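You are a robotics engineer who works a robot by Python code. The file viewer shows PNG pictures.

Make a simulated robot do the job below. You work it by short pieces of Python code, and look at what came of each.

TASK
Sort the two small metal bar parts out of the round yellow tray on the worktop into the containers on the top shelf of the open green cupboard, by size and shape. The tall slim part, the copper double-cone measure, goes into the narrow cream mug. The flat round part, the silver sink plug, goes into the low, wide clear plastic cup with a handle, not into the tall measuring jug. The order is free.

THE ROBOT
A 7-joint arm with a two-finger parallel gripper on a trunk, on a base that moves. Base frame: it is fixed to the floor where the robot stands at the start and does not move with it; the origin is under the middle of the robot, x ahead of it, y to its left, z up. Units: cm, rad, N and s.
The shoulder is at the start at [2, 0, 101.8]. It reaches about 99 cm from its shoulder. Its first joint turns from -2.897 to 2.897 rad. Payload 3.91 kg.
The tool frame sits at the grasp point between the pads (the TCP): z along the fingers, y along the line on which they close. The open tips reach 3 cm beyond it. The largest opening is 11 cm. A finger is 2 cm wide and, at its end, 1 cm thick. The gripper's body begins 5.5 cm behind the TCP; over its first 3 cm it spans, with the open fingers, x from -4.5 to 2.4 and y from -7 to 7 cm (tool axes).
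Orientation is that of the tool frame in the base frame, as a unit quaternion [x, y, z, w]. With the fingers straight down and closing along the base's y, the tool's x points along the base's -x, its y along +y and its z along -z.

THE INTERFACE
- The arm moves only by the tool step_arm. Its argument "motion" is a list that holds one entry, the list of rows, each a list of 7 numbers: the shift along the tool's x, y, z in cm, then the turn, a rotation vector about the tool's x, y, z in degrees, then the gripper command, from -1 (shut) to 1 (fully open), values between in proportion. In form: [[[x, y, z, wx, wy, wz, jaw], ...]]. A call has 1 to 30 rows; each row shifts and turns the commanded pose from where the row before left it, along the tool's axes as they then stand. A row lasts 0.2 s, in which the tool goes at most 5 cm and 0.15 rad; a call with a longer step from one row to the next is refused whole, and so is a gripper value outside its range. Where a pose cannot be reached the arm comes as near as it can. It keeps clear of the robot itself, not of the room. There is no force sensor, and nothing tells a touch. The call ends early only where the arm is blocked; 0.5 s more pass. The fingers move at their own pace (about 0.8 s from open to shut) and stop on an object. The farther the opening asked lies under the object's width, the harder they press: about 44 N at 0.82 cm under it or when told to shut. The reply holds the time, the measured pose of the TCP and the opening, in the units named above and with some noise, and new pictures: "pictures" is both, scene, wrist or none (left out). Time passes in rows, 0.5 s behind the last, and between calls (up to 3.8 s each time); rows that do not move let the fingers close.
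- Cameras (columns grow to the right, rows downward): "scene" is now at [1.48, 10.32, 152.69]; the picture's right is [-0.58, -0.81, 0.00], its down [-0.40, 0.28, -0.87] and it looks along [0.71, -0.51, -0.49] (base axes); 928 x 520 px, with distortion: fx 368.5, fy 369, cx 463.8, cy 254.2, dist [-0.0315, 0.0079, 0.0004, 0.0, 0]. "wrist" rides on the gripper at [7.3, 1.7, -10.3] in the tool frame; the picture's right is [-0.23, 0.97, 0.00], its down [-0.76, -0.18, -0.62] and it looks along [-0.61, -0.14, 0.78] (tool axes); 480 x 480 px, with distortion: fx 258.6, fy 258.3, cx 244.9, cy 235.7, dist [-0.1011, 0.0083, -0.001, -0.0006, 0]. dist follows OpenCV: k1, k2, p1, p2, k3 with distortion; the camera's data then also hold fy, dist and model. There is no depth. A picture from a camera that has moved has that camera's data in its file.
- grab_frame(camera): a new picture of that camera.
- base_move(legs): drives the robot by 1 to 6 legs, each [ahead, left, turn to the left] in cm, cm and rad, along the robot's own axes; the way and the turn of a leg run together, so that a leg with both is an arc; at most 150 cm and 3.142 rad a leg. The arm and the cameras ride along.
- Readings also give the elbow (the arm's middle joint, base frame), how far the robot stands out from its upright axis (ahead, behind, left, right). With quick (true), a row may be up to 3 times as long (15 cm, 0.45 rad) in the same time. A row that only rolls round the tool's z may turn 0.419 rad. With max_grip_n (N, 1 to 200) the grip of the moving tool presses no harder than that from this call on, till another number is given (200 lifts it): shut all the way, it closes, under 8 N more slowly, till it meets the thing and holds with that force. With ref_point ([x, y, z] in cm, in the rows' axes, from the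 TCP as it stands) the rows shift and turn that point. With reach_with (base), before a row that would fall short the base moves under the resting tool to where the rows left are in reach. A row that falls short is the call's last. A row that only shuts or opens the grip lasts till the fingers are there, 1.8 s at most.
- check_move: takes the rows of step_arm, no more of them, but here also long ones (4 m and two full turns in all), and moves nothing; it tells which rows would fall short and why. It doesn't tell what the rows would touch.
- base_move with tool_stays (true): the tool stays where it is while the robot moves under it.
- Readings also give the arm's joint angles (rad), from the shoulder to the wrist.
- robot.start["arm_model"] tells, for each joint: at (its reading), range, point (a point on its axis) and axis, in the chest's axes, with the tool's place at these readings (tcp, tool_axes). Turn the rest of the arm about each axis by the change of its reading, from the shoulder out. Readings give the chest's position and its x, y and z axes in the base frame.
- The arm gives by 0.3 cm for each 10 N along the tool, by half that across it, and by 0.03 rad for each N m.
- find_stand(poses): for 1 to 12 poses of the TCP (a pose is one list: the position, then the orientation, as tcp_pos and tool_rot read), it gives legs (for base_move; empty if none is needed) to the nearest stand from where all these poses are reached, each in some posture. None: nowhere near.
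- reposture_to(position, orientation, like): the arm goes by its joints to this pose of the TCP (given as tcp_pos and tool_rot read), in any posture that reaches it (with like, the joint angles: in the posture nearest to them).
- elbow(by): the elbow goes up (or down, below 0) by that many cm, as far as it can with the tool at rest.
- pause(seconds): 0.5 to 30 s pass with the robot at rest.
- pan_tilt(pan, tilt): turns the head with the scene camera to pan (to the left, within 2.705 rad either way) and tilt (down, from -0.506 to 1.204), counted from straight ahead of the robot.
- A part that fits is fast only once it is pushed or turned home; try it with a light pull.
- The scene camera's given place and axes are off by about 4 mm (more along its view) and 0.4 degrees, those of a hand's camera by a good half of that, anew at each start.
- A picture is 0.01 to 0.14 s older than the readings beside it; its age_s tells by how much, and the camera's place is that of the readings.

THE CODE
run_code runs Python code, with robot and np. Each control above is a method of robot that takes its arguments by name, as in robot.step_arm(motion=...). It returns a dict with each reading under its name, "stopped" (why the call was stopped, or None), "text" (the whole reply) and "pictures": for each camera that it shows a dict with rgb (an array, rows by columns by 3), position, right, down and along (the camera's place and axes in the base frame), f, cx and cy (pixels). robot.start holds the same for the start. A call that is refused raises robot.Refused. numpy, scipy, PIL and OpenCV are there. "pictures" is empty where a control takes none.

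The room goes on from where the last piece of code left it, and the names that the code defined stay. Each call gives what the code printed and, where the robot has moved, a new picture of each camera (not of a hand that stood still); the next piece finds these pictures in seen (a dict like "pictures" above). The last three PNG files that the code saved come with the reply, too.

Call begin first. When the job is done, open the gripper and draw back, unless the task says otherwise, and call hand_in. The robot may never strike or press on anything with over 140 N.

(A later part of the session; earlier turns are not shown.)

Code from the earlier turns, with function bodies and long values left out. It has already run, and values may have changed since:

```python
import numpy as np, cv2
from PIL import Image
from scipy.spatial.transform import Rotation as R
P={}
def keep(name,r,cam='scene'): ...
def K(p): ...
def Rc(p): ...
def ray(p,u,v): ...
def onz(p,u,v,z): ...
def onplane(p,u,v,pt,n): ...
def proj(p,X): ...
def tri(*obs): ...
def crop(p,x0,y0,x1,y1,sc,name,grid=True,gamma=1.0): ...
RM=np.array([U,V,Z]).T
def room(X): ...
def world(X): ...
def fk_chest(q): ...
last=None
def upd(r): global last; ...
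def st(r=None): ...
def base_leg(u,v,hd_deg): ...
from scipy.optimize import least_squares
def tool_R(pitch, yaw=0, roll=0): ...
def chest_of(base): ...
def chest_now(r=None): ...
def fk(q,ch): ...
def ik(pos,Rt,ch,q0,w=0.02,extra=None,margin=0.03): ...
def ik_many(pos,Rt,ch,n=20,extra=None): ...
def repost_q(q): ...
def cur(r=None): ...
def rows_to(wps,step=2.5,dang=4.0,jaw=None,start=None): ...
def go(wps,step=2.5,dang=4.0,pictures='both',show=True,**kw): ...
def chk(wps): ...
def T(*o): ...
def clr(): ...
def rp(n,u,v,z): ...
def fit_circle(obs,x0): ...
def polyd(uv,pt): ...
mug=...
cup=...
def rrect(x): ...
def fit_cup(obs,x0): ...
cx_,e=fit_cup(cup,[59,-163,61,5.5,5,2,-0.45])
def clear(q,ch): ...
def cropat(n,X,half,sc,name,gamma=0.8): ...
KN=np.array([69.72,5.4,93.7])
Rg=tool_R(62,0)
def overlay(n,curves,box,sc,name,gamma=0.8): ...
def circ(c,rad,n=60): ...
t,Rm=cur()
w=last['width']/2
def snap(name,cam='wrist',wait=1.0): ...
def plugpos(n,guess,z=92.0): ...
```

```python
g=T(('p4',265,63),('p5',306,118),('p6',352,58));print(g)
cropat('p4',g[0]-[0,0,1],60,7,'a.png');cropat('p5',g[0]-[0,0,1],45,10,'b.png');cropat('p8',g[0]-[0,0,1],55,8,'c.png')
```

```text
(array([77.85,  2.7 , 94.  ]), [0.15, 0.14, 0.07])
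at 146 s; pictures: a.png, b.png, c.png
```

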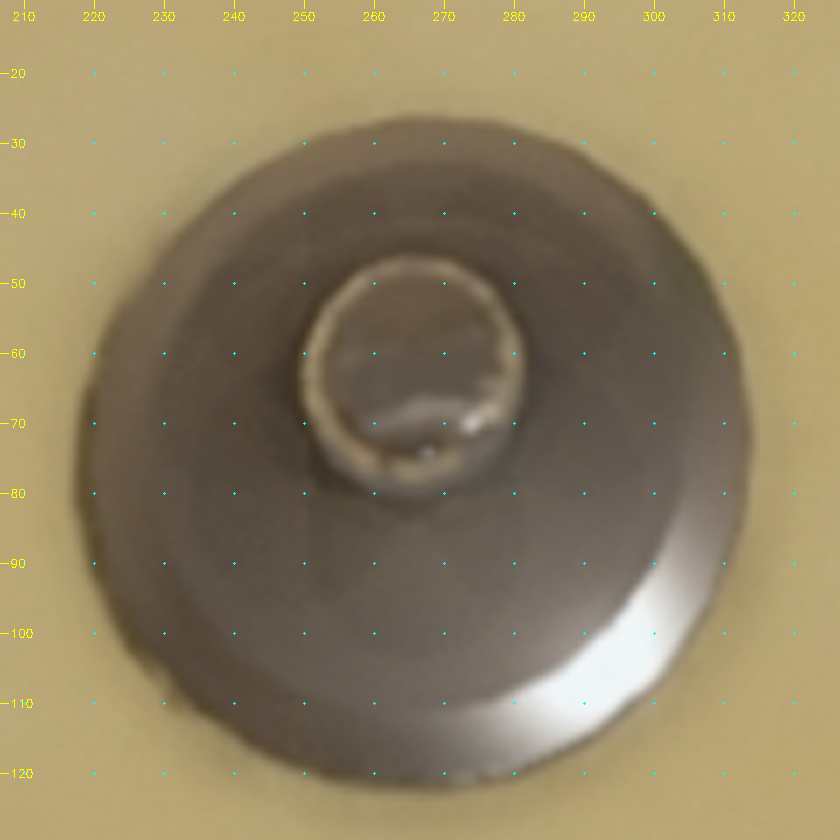

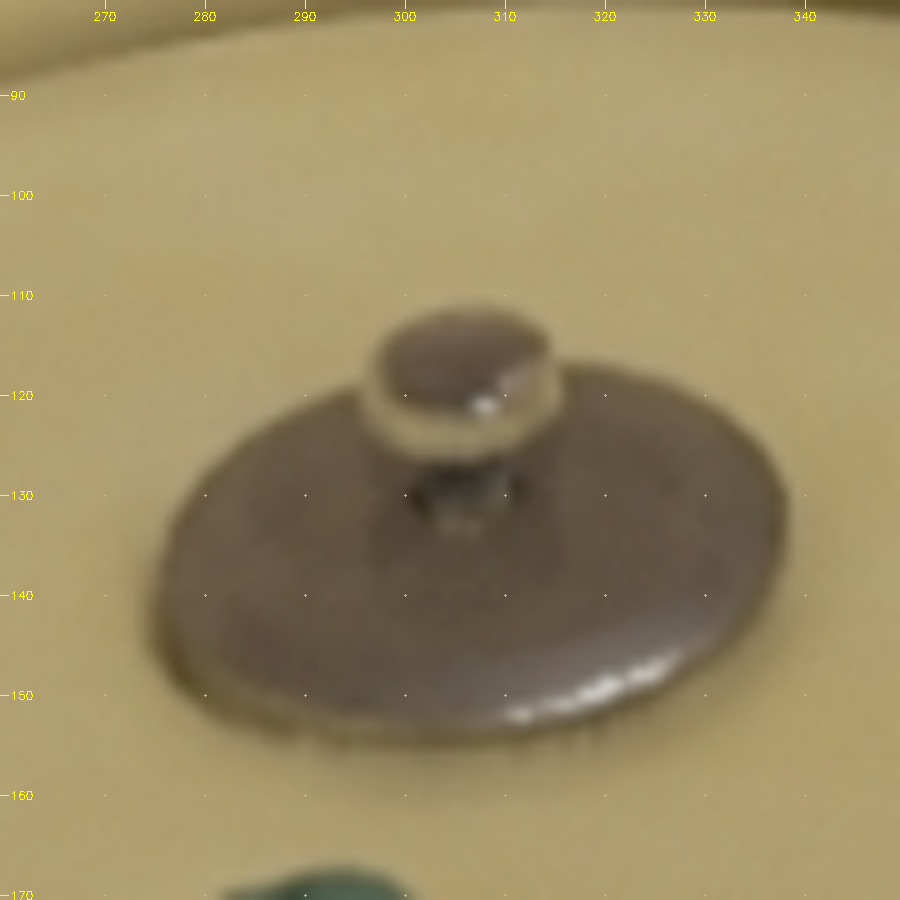

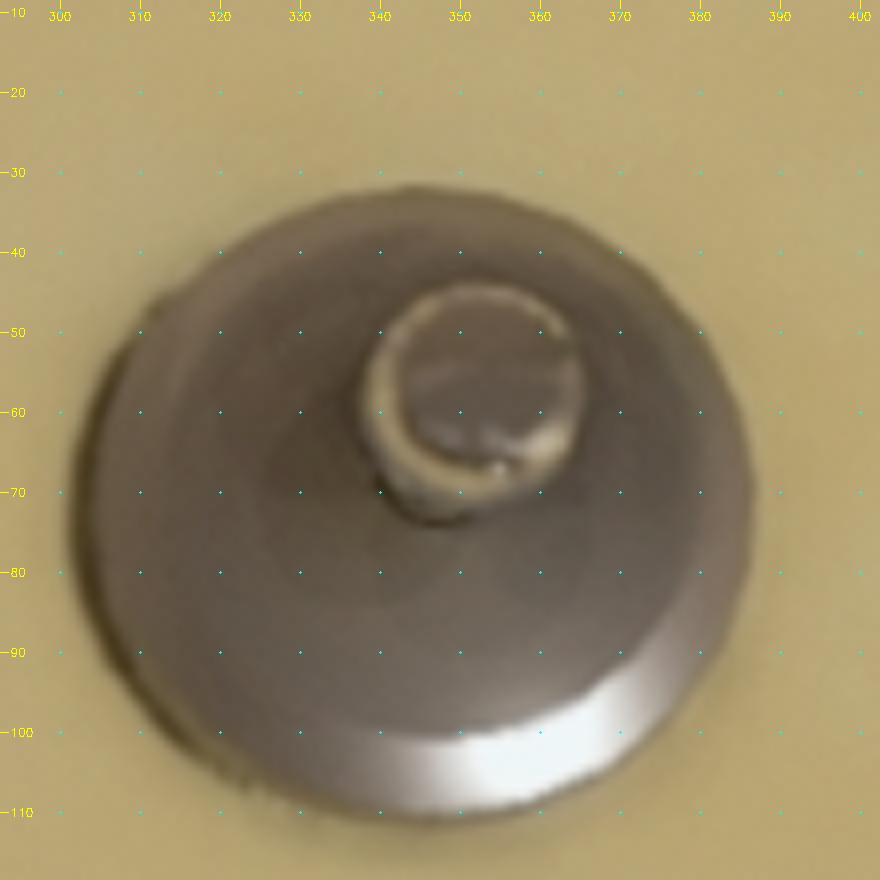

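```python
KN=np.array([77.85,2.7,93.9])
G=KN-2.3*Rg[:,2]+0.2*Rg[:,0]
go([(G+[0,0,3.0],Rg)],pictures='none');snap('p9');st()
t,Rm=cur();w=last['width']/2
overlay('p9',[(circ(KN,1.04),(255,0,0)),(circ(KN-[0,0,1.9],3.35),(0,255,0)),(np.array([t+Rm@[a,b_*w,3] for a in(1,-1) for b_ in (1,-1)]),(255,0,255))],(160,110,360,290),5,'a.png')
```

```text
t 148.0 stop None | tcp room [76.93  2.74 99.19] w 4.4 | x [0.88 0.   0.47] y [ 0.01 -1.   -0.01] z [ 0.47  0.01 -0.88]
  q [0.604, 1.054, 1.052, 1.018, 2.152, -0.986, 0.281] elbow [ 27.84  -4.28 119.16] base room [-4.58 12.16] hd 0.4 out [84.7, 32.4, 37.3, 37.2]
t 149.0 stop None | tcp room [76.99  2.61 98.98] w 4.4 | x [0.88 0.   0.48] y [ 0.01 -1.   -0.01] z [ 0.48  0.01 -0.88]
  q [0.604, 1.052, 1.052, 1.019, 2.15, -0.983, 0.284] elbow [ 27.56  -4.13 118.54] base room [-4.57 12.16] hd 0.4 out [84.8, 32.4, 37.3, 37.2]
at 149 s; pictures: scene, wrist, a.png
```

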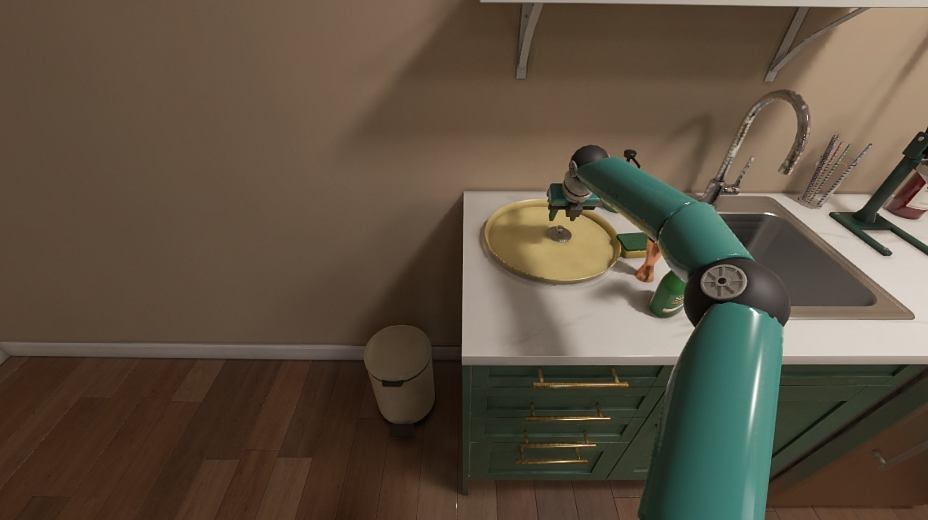

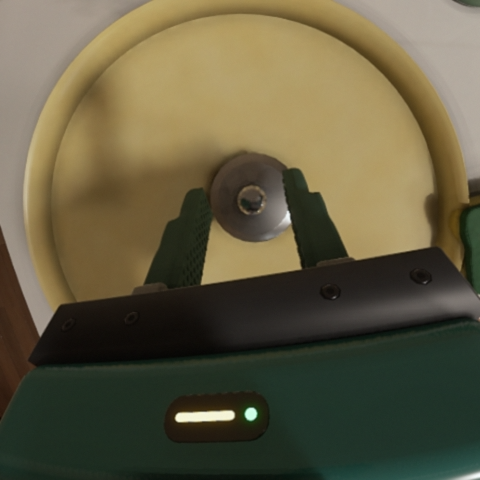

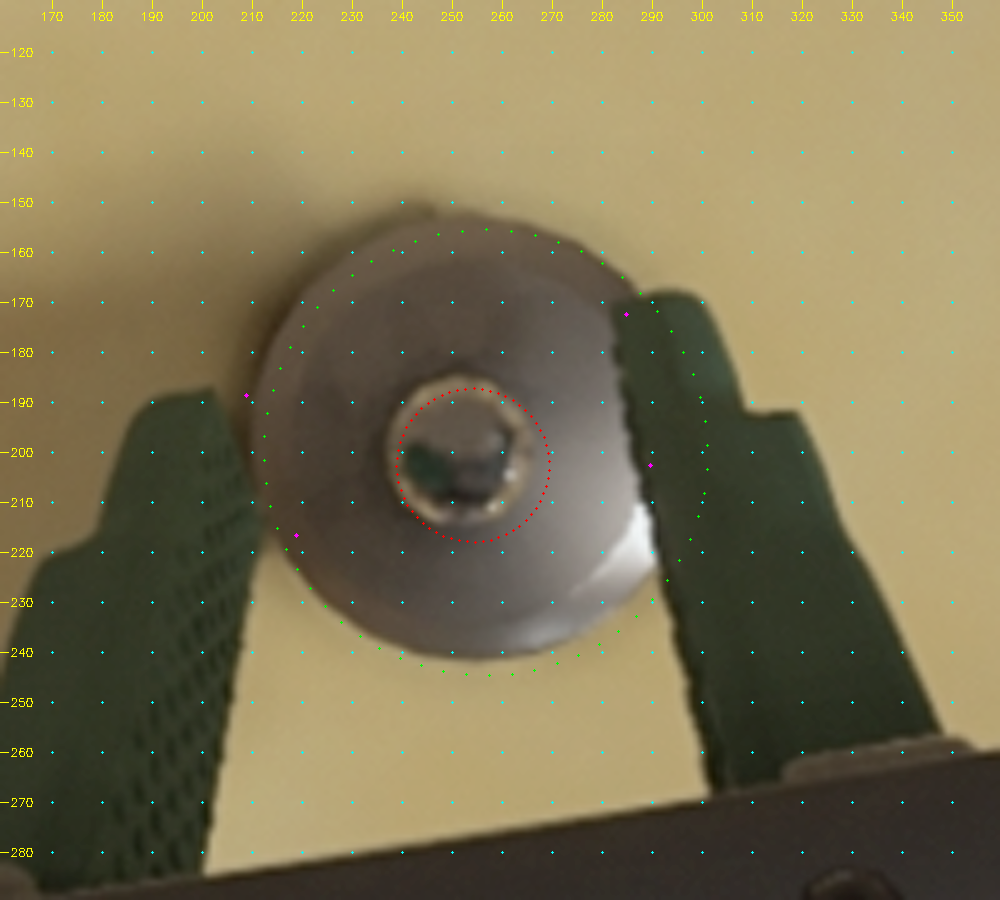

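```python
go([(G+[0.05,0.05,0],Rg)],step=0.75,pictures='none');snap('p10');st()
t,Rm=cur();w=last['width']/2
overlay('p10',[(circ(KN,1.04),(255,0,0)),(circ(KN-[0,0,1.9],3.35),(0,255,0)),(np.array([t+Rm@[a,b_*w,3] for a in(1,-1) for b_ in (1,-1)]),(255,0,255))],(160,110,360,290),5,'a.png')
```

```text
t 150.0 stop None | tcp room [76.93  2.82 96.05] w 4.4 | x [ 0.89 -0.    0.47] y [-0. -1.  0.] z [ 0.47 -0.   -0.89]
  q [0.602, 1.072, 1.023, 1.056, 2.126, -0.942, 0.319] elbow [ 28.03  -4.16 118.18] base room [-4.57 12.16] hd 0.4 out [84.7, 32.4, 37.3, 37.2]
t 151.0 stop None | tcp room [76.96  2.76 96.12] w 4.4 | x [ 0.89 -0.    0.47] y [-0. -1.  0.] z [ 0.47 -0.   -0.89]
  q [0.602, 1.072, 1.025, 1.054, 2.126, -0.942, 0.319] elbow [ 28.03  -4.16 118.18] base room [-4.57 12.16] hd 0.4 out [84.7, 32.4, 37.3, 37.2]
at 151 s; pictures: scene, wrist, a.png
```

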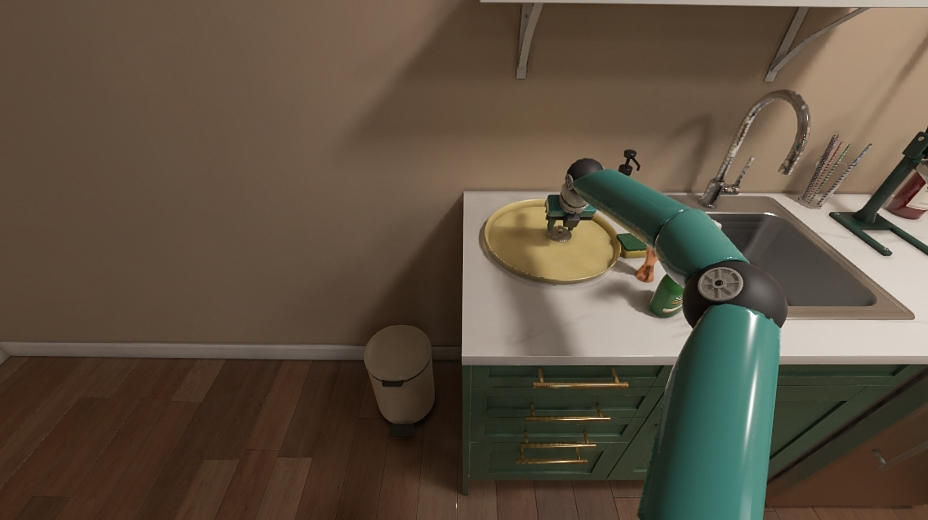

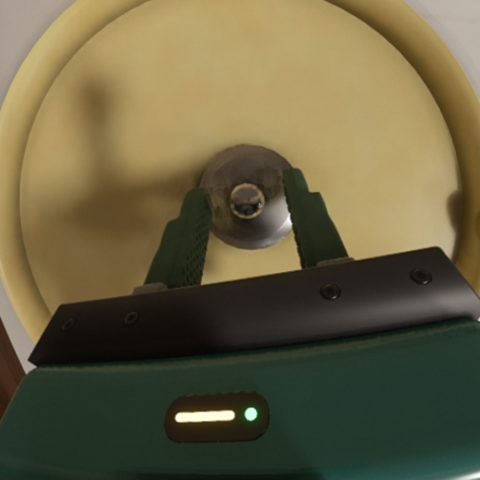

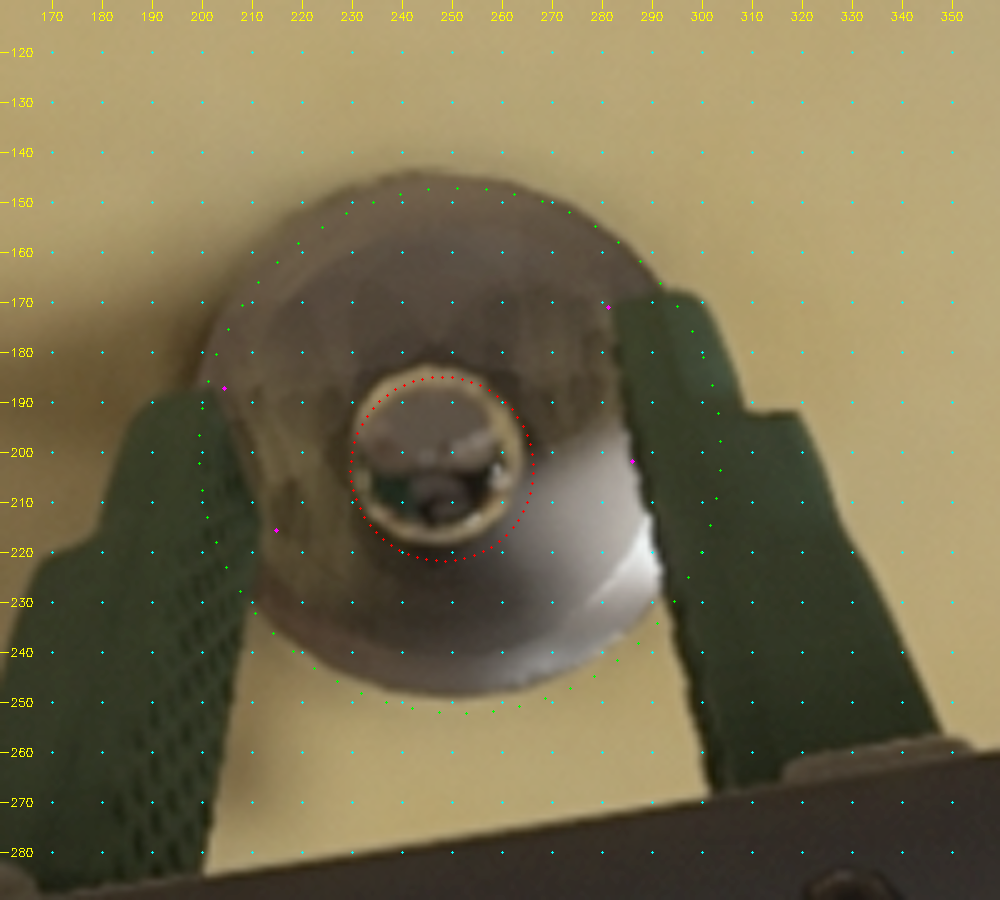

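```python
JAW=-1.0
r=upd(robot.step_arm(motion=[[[0,0,0,0,0,0,JAW]]*3],max_grip_n=25));st()
snap('p11',wait=0.5);GRASP=cur()
go([(cur()[0]+[0,0,4],None)],step=1.0,pictures='none');snap('p12');snap('s16','scene',0);st()
Image.fromarray(np.hstack([cv2.resize(P[n]['rgb'][120:290,170:330],None,fx=4,fy=4,interpolation=cv2.INTER_CUBIC) for n in('p11','p12')])).save('a.png')
crop(P['s16'],510,170,620,270,8,'b.png')
```

```text
t 153.0 stop None | tcp room [76.95  2.75 96.12] w 1.88 | x [ 0.88 -0.    0.47] y [-0. -1.  0.] z [ 0.47 -0.   -0.88]
  q [0.604, 1.072, 1.025, 1.056, 2.126, -0.941, 0.319] elbow [ 27.85  -4.3  117.97] base room [-4.57 12.16] hd 0.4 out [84.7, 32.4, 37.3, 37.2]
t 154.8 stop None | tcp room [77.05  2.77 99.96] w 1.88 | x [ 0.88 -0.    0.47] y [-0. -1.  0.] z [ 0.47 -0.   -0.88]
  q [0.592, 1.047, 1.052, 0.995, 2.154, -1.012, 0.283] elbow [ 27.79  -3.84 119.01] base room [-4.57 12.16] hd 0.4 out [84.9, 32.4, 37.3, 37.2]
t 155.8 stop None | tcp room [77.06  2.78 99.94] w 1.88 | x [ 0.88 -0.    0.47] y [-0. -1.  0.] z [ 0.47 -0.   -0.88]
  q [0.592, 1.047, 1.051, 0.997, 2.154, -1.011, 0.283] elbow [ 28.    -3.38 119.02] base room [-4.57 12.16] hd 0.4 out [84.9, 32.4, 37.3, 37.2]
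at 156 s; pictures: scene, wrist, a.png, b.png
```

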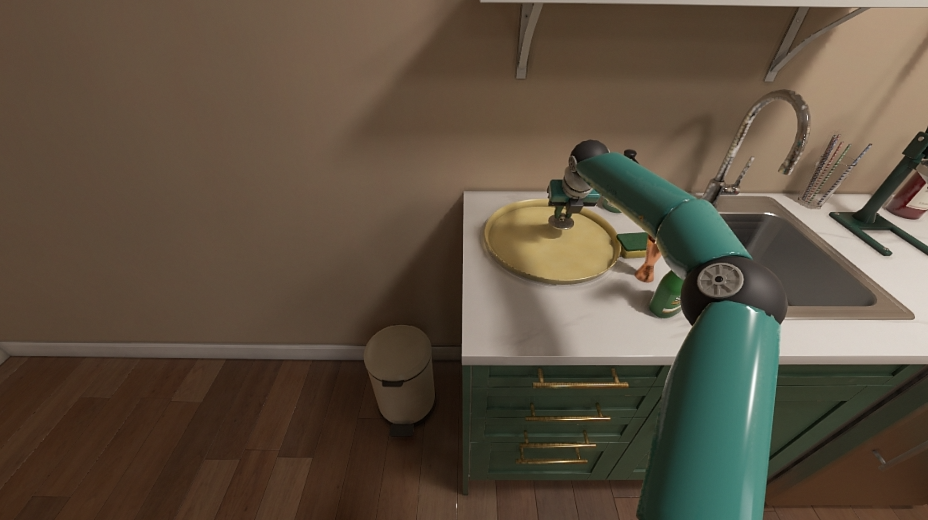

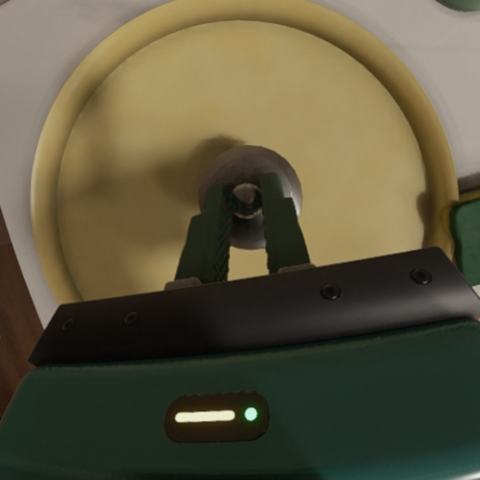

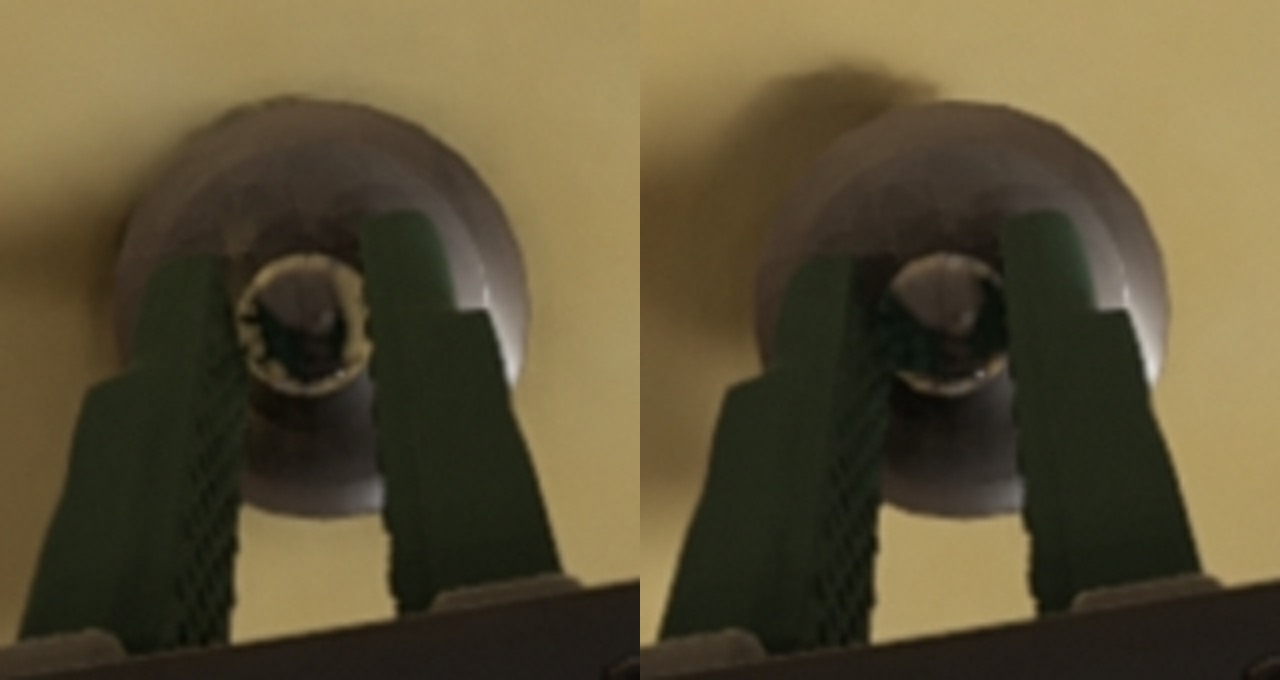

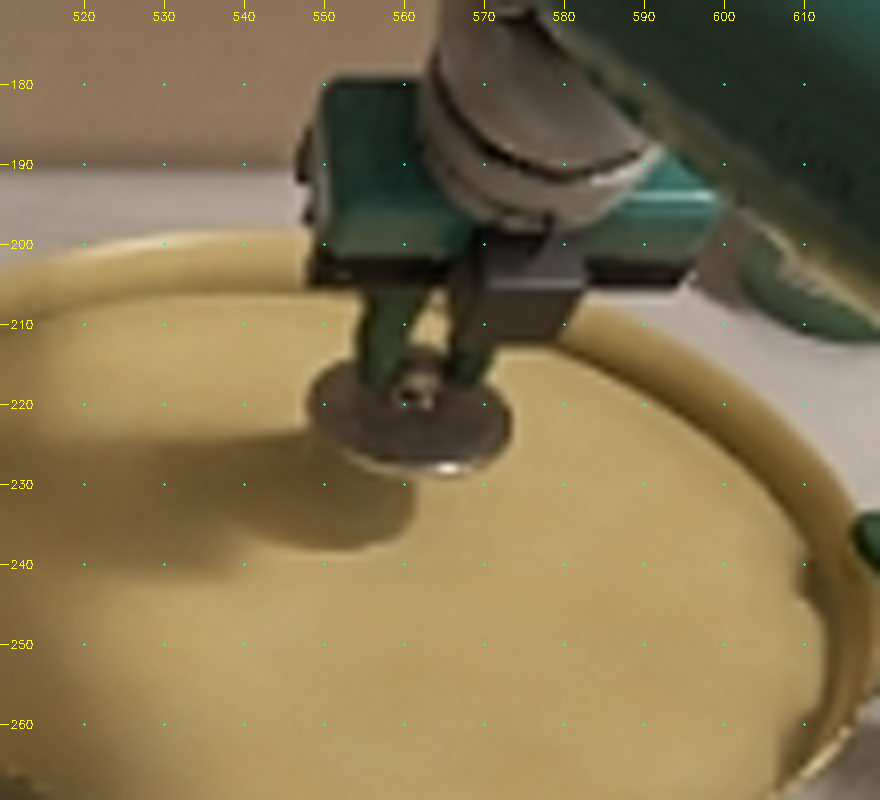

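```python
KT=GRASP[1].T@(KN-GRASP[0]);print('knob in tool',KT)
go([([75,4,107],None),([62,6,110],None)],step=2.0,pictures='none')
r=upd(robot.base_move(legs=[base_leg(-70,0,0)]));st()
def tcp_for(pt,Rt,off): return np.array(pt,float)-Rt@off
for base in [(-16,-142,0),(-20,-142,0)]:
  ch=chest_of(base);print(base)
  for kz,pitch in [(65,35),(61,48),(56,62)]:
    for j2 in (1.8,2.0):
        Rt=tool_R(pitch,-20)
        q,e=ik(tcp_for([60.4,-162.9,kz],Rt,KT),Rt,ch,np.array([0.8,j2,1.4,1.1,0.8,-0.7,0.5]),extra=lambda q,pts:0.5*(q[1]-j2))
        c=clear(q,ch);print(kz,pitch,q,round(e,2),fk(q,ch)[2][3],fk(q,ch)[2][5],c['top'],c['rail'],c['rdoor'],c['wall'])
```

```text
knob in tool [-0.24  0.04  2.38]
t 158.5 stop None | tcp room [ 62.05   6.23 110.16] w 1.93 | x [ 0.88 -0.    0.47] y [-0. -1.  0.] z [ 0.47 -0.   -0.88]
  q [0.976, 0.642, 1.274, 1.552, 2.321, -0.958, 0.431] elbow [ 14.34  -5.31 131.72] base room [-4.57 12.16] hd 0.4 out [70.0, 32.4, 37.3, 37.2]
t 167.4 stop None | tcp room [ -4.53  -7.57 110.06] w 1.93 | x [ 0.88 -0.04  0.47] y [-0.04 -1.    0.  ] z [ 0.47 -0.02 -0.88]
  q [0.974, 0.644, 1.272, 1.552, 2.32, -0.958, 0.431] elbow [-52.96 -17.46 131.29] base room [-70.81   1.2 ] hd -2.0 out [70.1, 31.2, 37.3, 37.0]
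(-16, -142, 0)
65 35 [ 1.03  1.8   1.26  1.47  0.33 -0.81  1.44] 0.0 [   8.16 -171.5    91.85] [  42.93 -156.5    78.32] (3.7, 2) (3.6, 2) (10.4, 1) (10.5, 0)
65 35 [ 1.07  2.    1.46  1.47  0.27 -0.87  1.19] 0.0 [   5.85 -170.31   85.49] [  42.93 -156.5    78.32] (4.9, 2) (3.7, 2) (11.7, 1) (11.7, 0)
61 48 [ 0.95  1.8   1.28  1.32  0.7  -0.8   1.17] 0.0 [  10.38 -169.72   91.93] [  46.19 -157.68   78.16] (2.7, 2) (2.6, 2) (11.2, 0) (12.3, 0)
61 48 [ 0.99  2.    1.52  1.32  0.57 -0.92  0.97] 0.0 [   8.24 -168.61   85.72] [  46.19 -157.68   78.16] (4.5, 2) (3.4, 2) (12.5, 1) (13.4, 0)
56 62 [ 0.81  1.8   1.25  1.05  1.13 -0.81  0.86] 0.0 [  14.02 -165.99   91.81] [  50.51 -159.26   76.31] (2.2, 2) (2.4, 2) (14.0, 0) (16.0, 0)
56 62 [ 0.84  2.    1.57  1.05  0.87 -0.98  0.73] 0.0 [  11.92 -165.19   85.93] [  50.51 -159.26   76.31] (5.0, 2) (4.1, 2) (14.7, 0) (16.8, 0)
(-20, -142, 0)
65 35 [ 0.92  1.8   1.28  1.3   0.39 -0.75  1.4 ] 0.0 [   7.21 -168.97   91.93] [  42.93 -156.5    78.32] (3.7, 2) (3.6, 2) (12.5, 1) (13.0, 0)
65 35 [ 0.96  2.    1.53  1.3   0.31 -0.81  1.14] 0.0 [   5.09 -167.89   85.74] [  42.93 -156.5    78.32] (4.9, 2) (3.7, 2) (13.6, 1) (14.1, 0)
61 48 [ 0.83  1.8   1.3   1.13  0.79 -0.75  1.09] 0.0 [   9.51 -166.64   92.  ] [  46.19 -157.68   78.16] (2.7, 2) (2.6, 2) (14.1, 1) (15.4, 0)
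61 48 [ 0.86  2.    1.6   1.13  0.62 -0.87  0.89] 0.0 [   7.56 -165.63   86.  ] [  46.19 -157.68   78.16] (4.5, 2) (3.4, 2) (14.9, 1) (16.4, 0)
56 62 [ 0.65  1.8   1.23  0.79  1.3  -0.76  0.71] 0.0 [  13.42 -161.27   91.71] [  50.51 -159.26   76.31] (2.3, 2) (2.4, 2) (17.2, 1) (19.7, 1)
56 62 [ 0.67  2.    1.69  0.79  0.91 -0.93  0.59] 0.0 [  11.61 -160.63   86.38] [  50.51 -159.26   76.31] (4.9, 2) (4.1, 2) (17.8, 1) (20.3, 1)
at 167 s; pictures: scene, wrist
```

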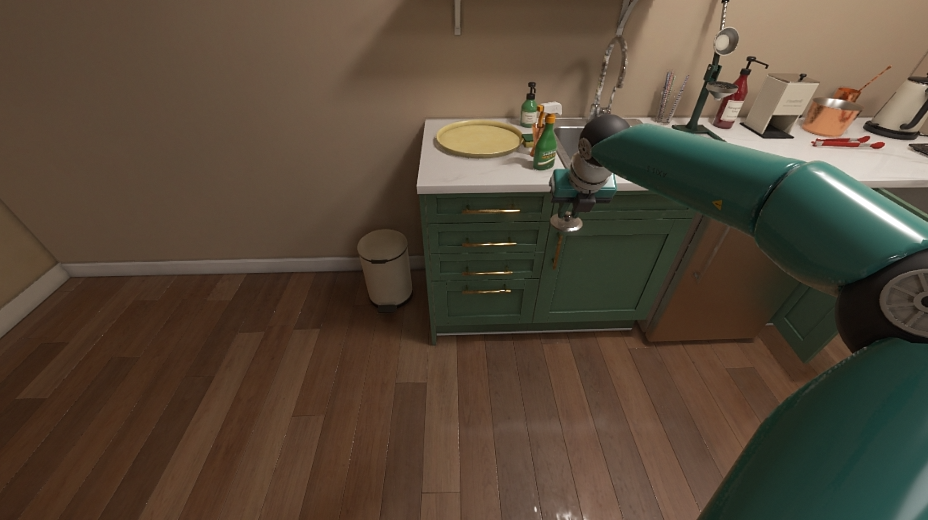

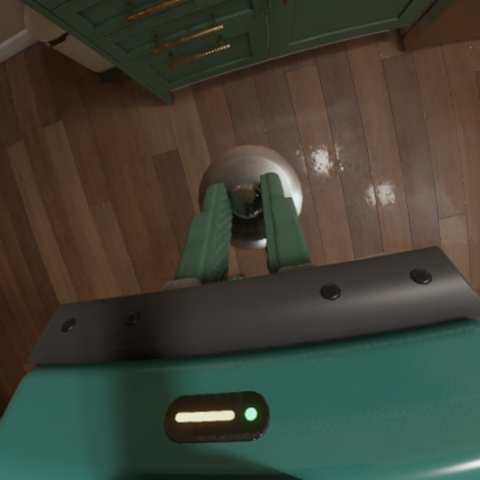

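```python
r=upd(robot.base_move(legs=[base_leg(-75,-90,0)]));st()
r=upd(robot.pan_tilt(pan=-0.4,tilt=0.95))
c,Rch=chest_now()
Rt=Rch@tool_R(35,-20);kp=c*[1,1,0]+Rch@[68,-20.5,66]
wps=[(tcp_for(kp+[0,0,15],Rch@tool_R(50,-10),KT),Rch@tool_R(50,-10)),(tcp_for(kp,Rt,KT),Rt)]
chk(wps)
go(wps,step=2.0,dang=3)
r=upd(robot.elbow(by=-20));st()
```

```text
t 179.3 stop None | tcp room [ -4.77 -93.91 110.11] w 1.93 | x [0.88 0.03 0.47] y [ 0.03 -1.    0.  ] z [ 0.47  0.01 -0.88]
  q [0.974, 0.642, 1.272, 1.552, 2.321, -0.96, 0.431] elbow [ -52.25 -107.36  131.31] base room [-71.22 -90.32] hd 2.3 out [70.0, 33.9, 37.3, 37.1]
every row is in reach
t 185.7 stop None | tcp room [  -4.22 -107.49   67.6 ] w 1.92 | x [ 0.55 -0.17  0.82] y [-0.3  -0.95 -0.  ] z [ 0.78 -0.25 -0.57]
  q [0.998, 1.391, 0.857, 1.78, 0.269, -0.81, 2.047] elbow [ -45.04 -119.69  106.18] base room [-71.7  -90.24] hd 2.3 out [69.8, 33.9, 37.3, 38.9]
t 187.4 stop None | tcp room [  -4.41 -107.5    67.72] w 1.92 | x [ 0.55 -0.17  0.82] y [-0.3  -0.95  0.  ] z [ 0.78 -0.25 -0.58]
  q [1.295, 1.986, 1.351, 1.782, 0.222, -0.972, 1.25] elbow [ -55.23 -121.82   85.53] base room [-71.69 -90.25] hd 2.3 out [69.7, 33.9, 37.3, 40.6]
at 187 s; pictures: scene, wrist
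```

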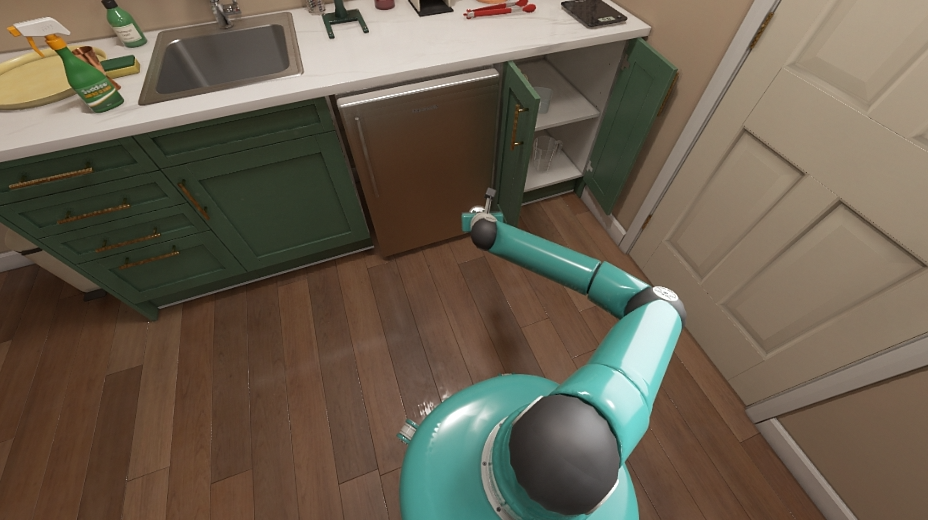

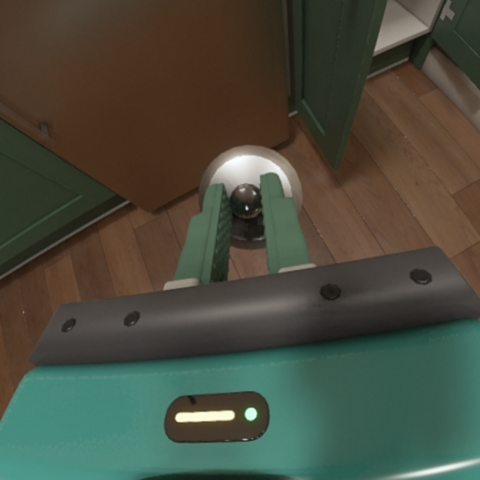

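```python
r=upd(robot.base_move(legs=[base_leg(-72,-132,0)]));st()
r=upd(robot.base_move(legs=[base_leg(-50,-138,0)]));st();clr()
```

```text
t 193.5 stop None | tcp room [  -6.19 -151.55   67.67] w 1.92 | x [ 0.54 -0.2   0.82] y [-0.34 -0.94  0.  ] z [ 0.77 -0.28 -0.57]
  q [1.295, 1.983, 1.349, 1.782, 0.22, -0.972, 1.255] elbow [ -57.43 -163.93   85.66] base room [ -72.33 -132.03] hd 0.0 out [69.7, 32.8, 37.2, 40.6]
t 197.6 stop None | tcp room [  16.41 -157.99   67.58] w 1.92 | x [ 0.54 -0.2   0.82] y [-0.35 -0.94 -0.  ] z [ 0.77 -0.28 -0.57]
  q [1.293, 1.983, 1.349, 1.782, 0.22, -0.972, 1.255] elbow [ -34.96 -170.07   85.84] base room [ -49.22 -137.75] hd -0.5 out [69.8, 32.4, 37.2, 40.6]
  clear {'top': (26.6, 4), 'rail': (30.9, 4), 'ldoor': (14.9, 3), 'rdoor': (25.4, 4), 'lside': (33.9, 4), 'wall': (12.0, 0), 'shelf': (39.8, 4)}
at 198 s; pictures: scene, wrist
```

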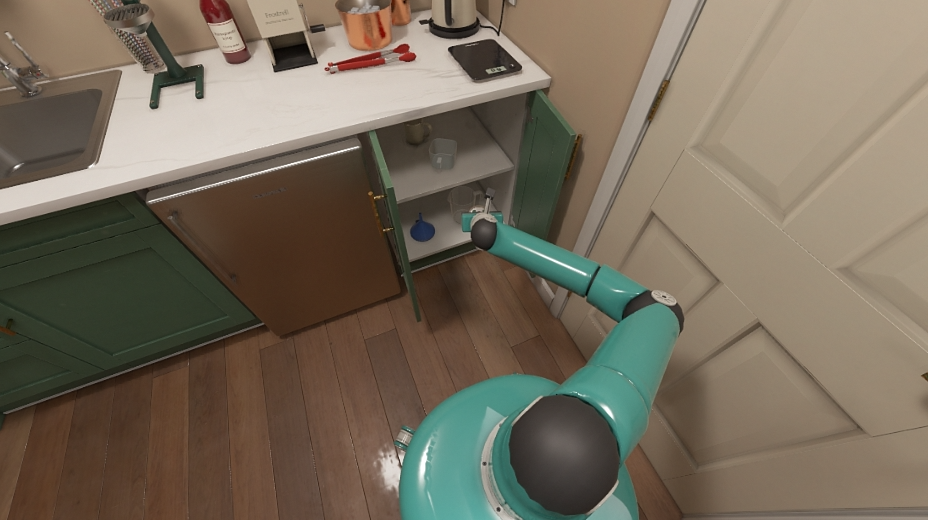

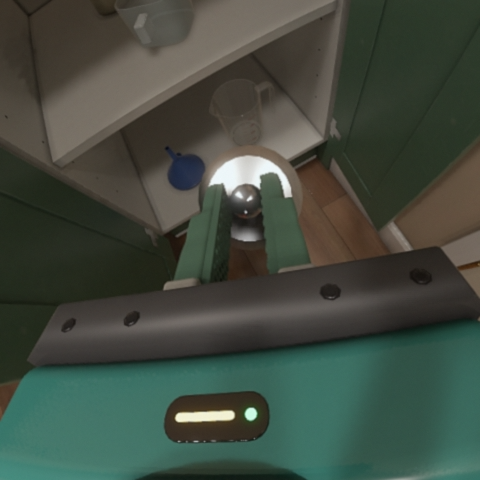

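```python
r=upd(robot.base_move(legs=[base_leg(-19,-141,0)]));st();clr()
snap('c1');snap('s17','scene',0)
def dense(C,k=4): return np.vstack([C[:-1]+(C[1:]-C[:-1])*t for t in np.arange(k)/k])
overlay('c1',[(dense(rrect(cx_)),(255,0,0)),(circ([78.2,-157.06,62.5],3.8),(0,255,0))],(130,0,370,260),4,'a.png',gamma=0.6)
```

```text
t 202.8 stop None | tcp room [  47.47 -160.75   67.64] w 1.92 | x [ 0.54 -0.2   0.82] y [-0.34 -0.94 -0.  ] z [ 0.77 -0.28 -0.57]
  q [1.295, 1.983, 1.347, 1.782, 0.22, -0.972, 1.255] elbow [  -3.81 -173.53   85.58] base room [ -18.89 -140.94] hd 0.1 out [69.7, 32.3, 37.2, 40.6]
  clear {'top': (5.4, 4), 'rail': (3.7, 4), 'ldoor': (12.8, 2), 'rdoor': (12.6, 1), 'lside': (15.3, 3), 'wall': (9.0, 0), 'shelf': (18.5, 3)}
at 204 s; pictures: scene, wrist, a.png
```

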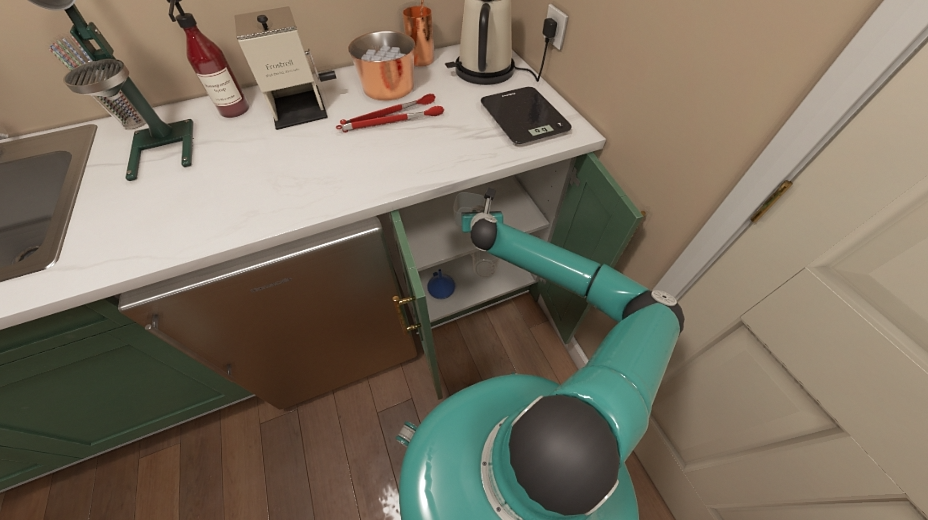

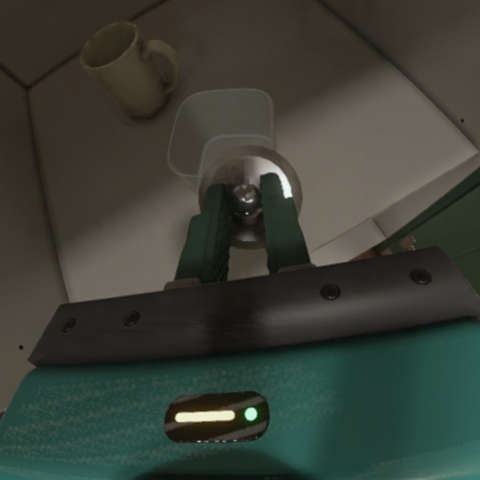

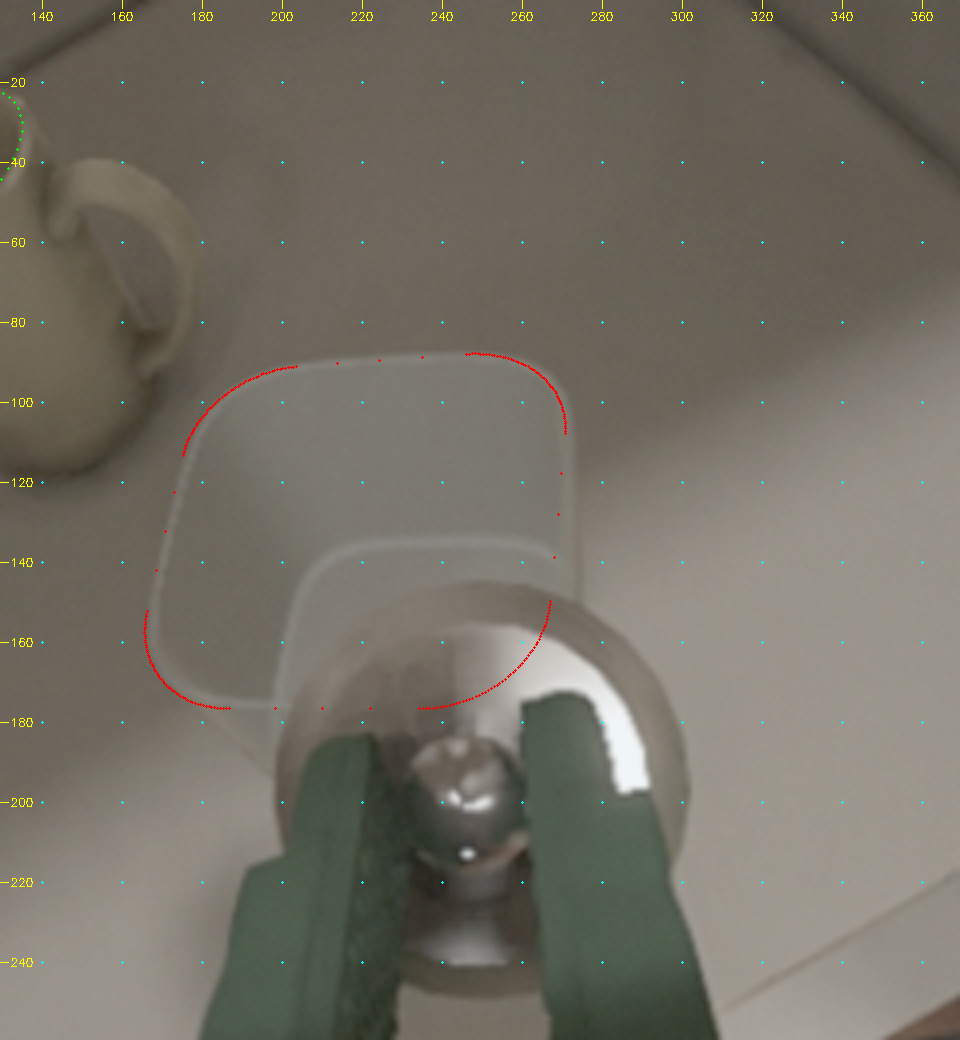

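```python
cup['c1']=[(168,155),(171,133),(175.5,113),(183,100),(195,93),(210,90.5),(235,89),(252,88.5),(265,93),(271,102),(272,120),(172,170),(185,175)]
cx_,e=fit_cup(cup,cx_);print('cup',cx_,e,np.degrees(cx_[6]))
fl={'c1':[(199,170),(201,155),(207,142),(218,136.5),(240,135),(260,135.5),(269,139)],'w3':[(259,235),(266,227),(278,223.5),(295,226),(310,230),(319,236)],'w4':[(322,240),(328,227),(337,218),(345,215.5)],'w5':[(193,273),(205,259),(216,249),(226,247.5),(245,252),(260,259)]}
def f(x):
    C=rrect([cx_[0],cx_[1],x[0],x[1],x[1],x[2],cx_[6]])@RM.T
    return [polyd(proj(P[n],C),pt) for n,pts in fl.items() for pt in pts]
so=least_squares(f,[53.6,4.3,2.2],diff_step=1e-5);print('floor',so.x,np.sqrt(np.mean(so.fun**2)))
print('shelf FR',T(('c1',479,155),('w2',438.5,174),('w1',475.5,110)))
crop(P['c1'],60,0,200,130,8,'a.png',gamma=0.55)
```

```text
cup [  60.34 -162.96   59.97    4.94    4.89    2.66   -0.59] 0.6107475331500363 -33.842823037402766
floor [52.98  4.55  2.51] 0.596426626470091
shelf FR (array([  46.95, -187.2 ,   52.96]), [0.05, 0.13, 0.09])
at 204 s; pictures: a.png
```

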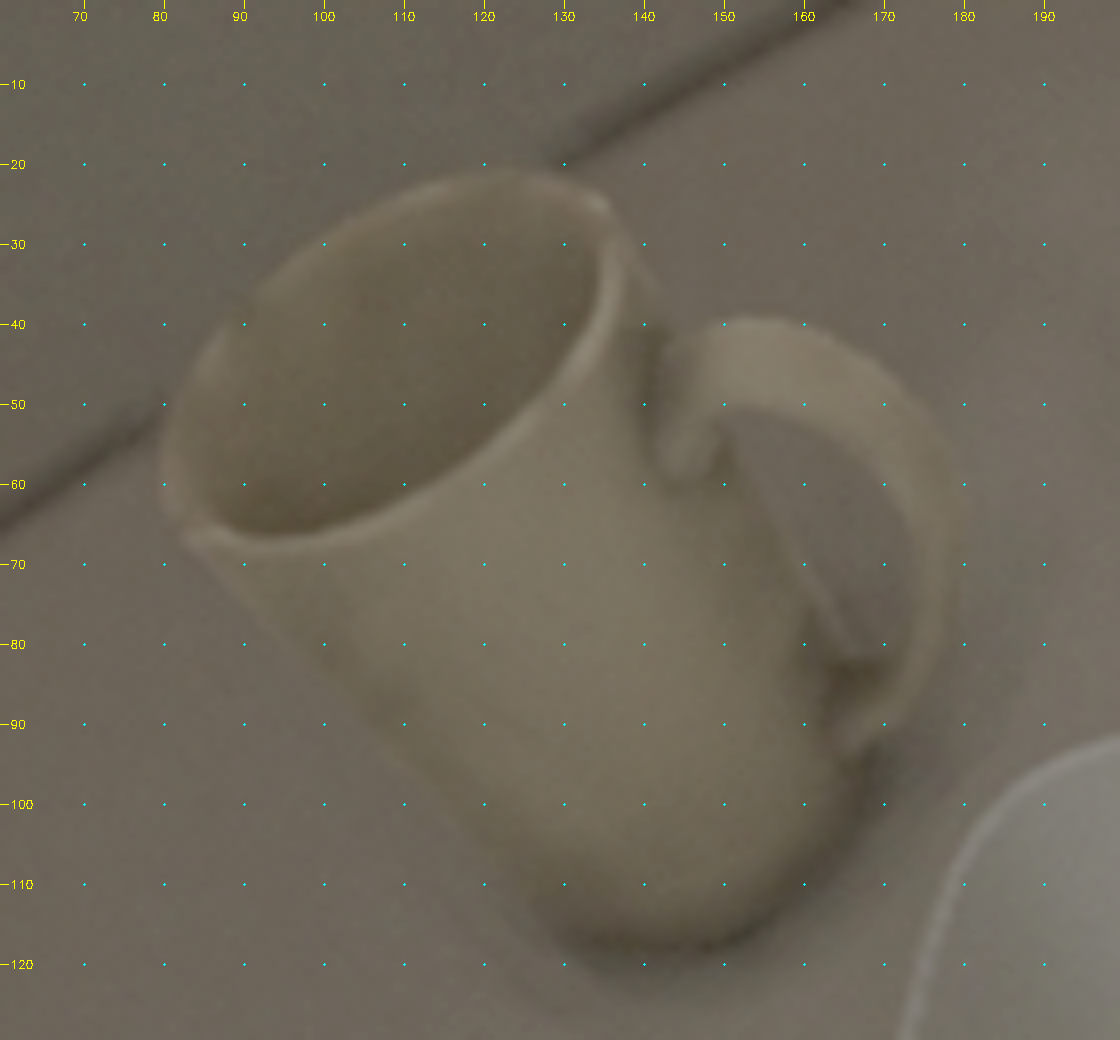

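```python
mug['c1']=[(81.5,58),(85,66),(95,67.3),(110,63.5),(123,54),(133,43),(136,32),(134,25),(125,22),(112,23.5),(100,30),(90,39.5),(84,48)]
mx,e=fit_circle(mug,[78.2,-157,62.5,3.8]);print('mug',mx,e)
DT=KT+Rg.T@np.array([0,0,-2.0])
def minclear(q=None):
    c=clear(np.array(last['joint angles']) if q is None else q,chest_now());k=min(c,key=lambda n:c[n][0]);return k,c[k]
def creep(pt,Rt,off,step=1.2,dang=3.0,rows_per=2,zmax=86.8,need=1.5):
    p0,R0=cur();a=p0+R0@off;pt=np.array(pt,float)
    rv=R.from_matrix(R0.T@Rt).as_rotvec()
    n=max(1,int(np.ceil(np.linalg.norm(pt-a)/step)),int(np.ceil(np.degrees(np.linalg.norm(rv))/dang)))
    poses=[]
    for k in range(1,n+1):
        Rk=R0@R.from_rotvec(rv*k/n).as_matrix();poses.append((a+(pt-a)*k/n-Rk@off,Rk))
    rows=rows_to(poses,step=4.5,dang=8)
    assert len(rows)==n
    worst=99
    for i in range(0,n,rows_per):
        if last['elbow'][2]>zmax:
            r=upd(robot.elbow(by=-float(last['elbow'][2]-84.0)))
            if r['stopped']: print('elbow stop',r['stopped'])
        j=min(n,i+rows_per)-1;q0=np.array(last['joint angles']);j2=q0[1]-0.03*rows_per
        q,e=ik(poses[j][0],poses[j][1],chest_now(),q0,extra=lambda q,pts:0.3*(q[1]-j2))
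        k,c=minclear(q)
        if c[0]<need or e>0.1: print('HALT predicted',k,c,e,q);break
        r=upd(robot.step_arm(motion=[rows[i:i+rows_per]]))
        worst=min(worst,minclear()[1][0])
        if r['stopped']: print('STOPPED',r['text']);break
    st();p0,R0=cur();print('  point',p0+R0@off,'worst clear',worst,minclear())
CUP=np.array([cx_[0],cx_[1],0])
creep(CUP+[0,0,63.4],tool_R(35,-20),DT,step=1.6)
snap('c2')
overlay('c2',[(dense(rrect(cx_)),(255,0,0))],(130,80,370,300),4,'a.png',gamma=0.6)
```

```text
mug [  77.75 -157.18   62.6     3.74] 0.5868027233089571
t 209.3 stop None | tcp room [  57.91 -161.8    66.84] w 1.93 | x [ 0.54 -0.2   0.82] y [-0.34 -0.94 -0.  ] z [ 0.77 -0.28 -0.57]
  q [1.026, 2.005, 1.508, 1.391, 0.3, -0.843, 1.148] elbow [   4.48 -168.38   85.33] base room [ -18.88 -140.94] hd 0.1 out [80.1, 32.3, 37.2, 37.3]
  point [  60.44 -162.77   63.49] worst clear 3.5 ('rail', (3.6, 2))
at 210 s; pictures: scene, wrist, a.png
```

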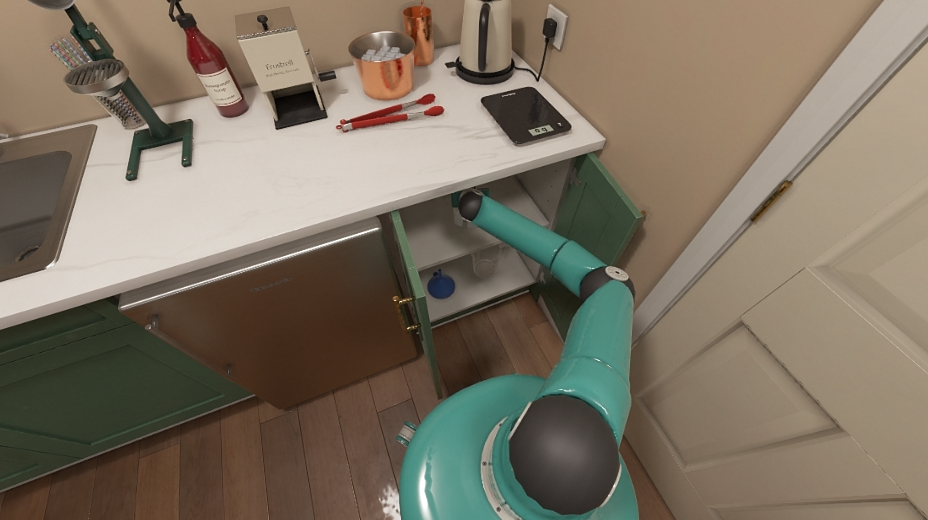

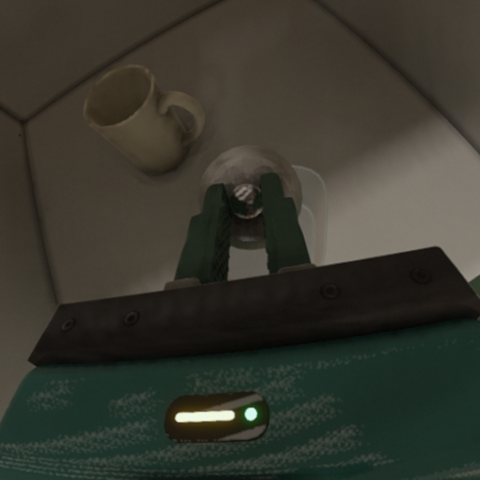

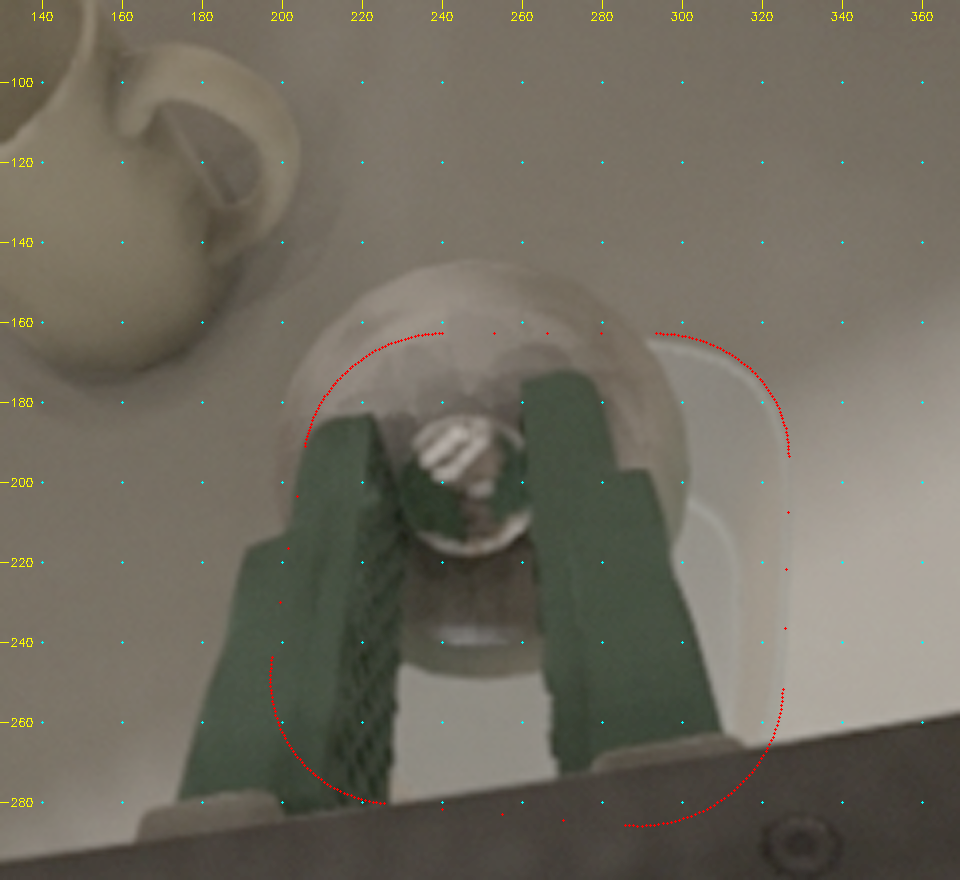

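```python
creep(CUP+[-0.1,0,60.5],tool_R(45,-20),DT,step=1.0)
creep(CUP+[-0.1,0,57.0],tool_R(56,-20),DT,step=1.0)
snap('c3')
overlay('c3',[(dense(rrect(cx_)),(255,0,0))],(130,80,370,300),4,'a.png',gamma=0.6)
```

```text
t 212.9 stop None | tcp room [  58.35 -162.42   64.12] w 1.93 | x [ 0.66 -0.24  0.71] y [-0.34 -0.94 -0.  ] z [ 0.67 -0.24 -0.71]
  q [0.965, 1.991, 1.541, 1.269, 0.548, -0.864, 0.963] elbow [   6.65 -167.06   85.95] base room [ -18.87 -140.94] hd 0.1 out [80.2, 32.3, 37.2, 37.3]
  point [  60.32 -163.16   60.35] worst clear 3.1 ('rail', (3.1, 2))
t 215.3 stop None | tcp room [  58.99 -162.34   61.17] w 1.93 | x [ 0.78 -0.28  0.56] y [-0.34 -0.94  0.  ] z [ 0.53 -0.19 -0.83]
  q [0.848, 1.993, 1.609, 1.066, 0.78, -0.932, 0.749] elbow [   9.29 -164.35   86.23] base room [ -18.88 -140.94] hd 0.1 out [80.6, 32.3, 37.2, 37.3]
  point [  60.24 -162.84   57.07] worst clear 2.8 ('rail', (3.1, 2))
at 216 s; pictures: scene, wrist, a.png
```

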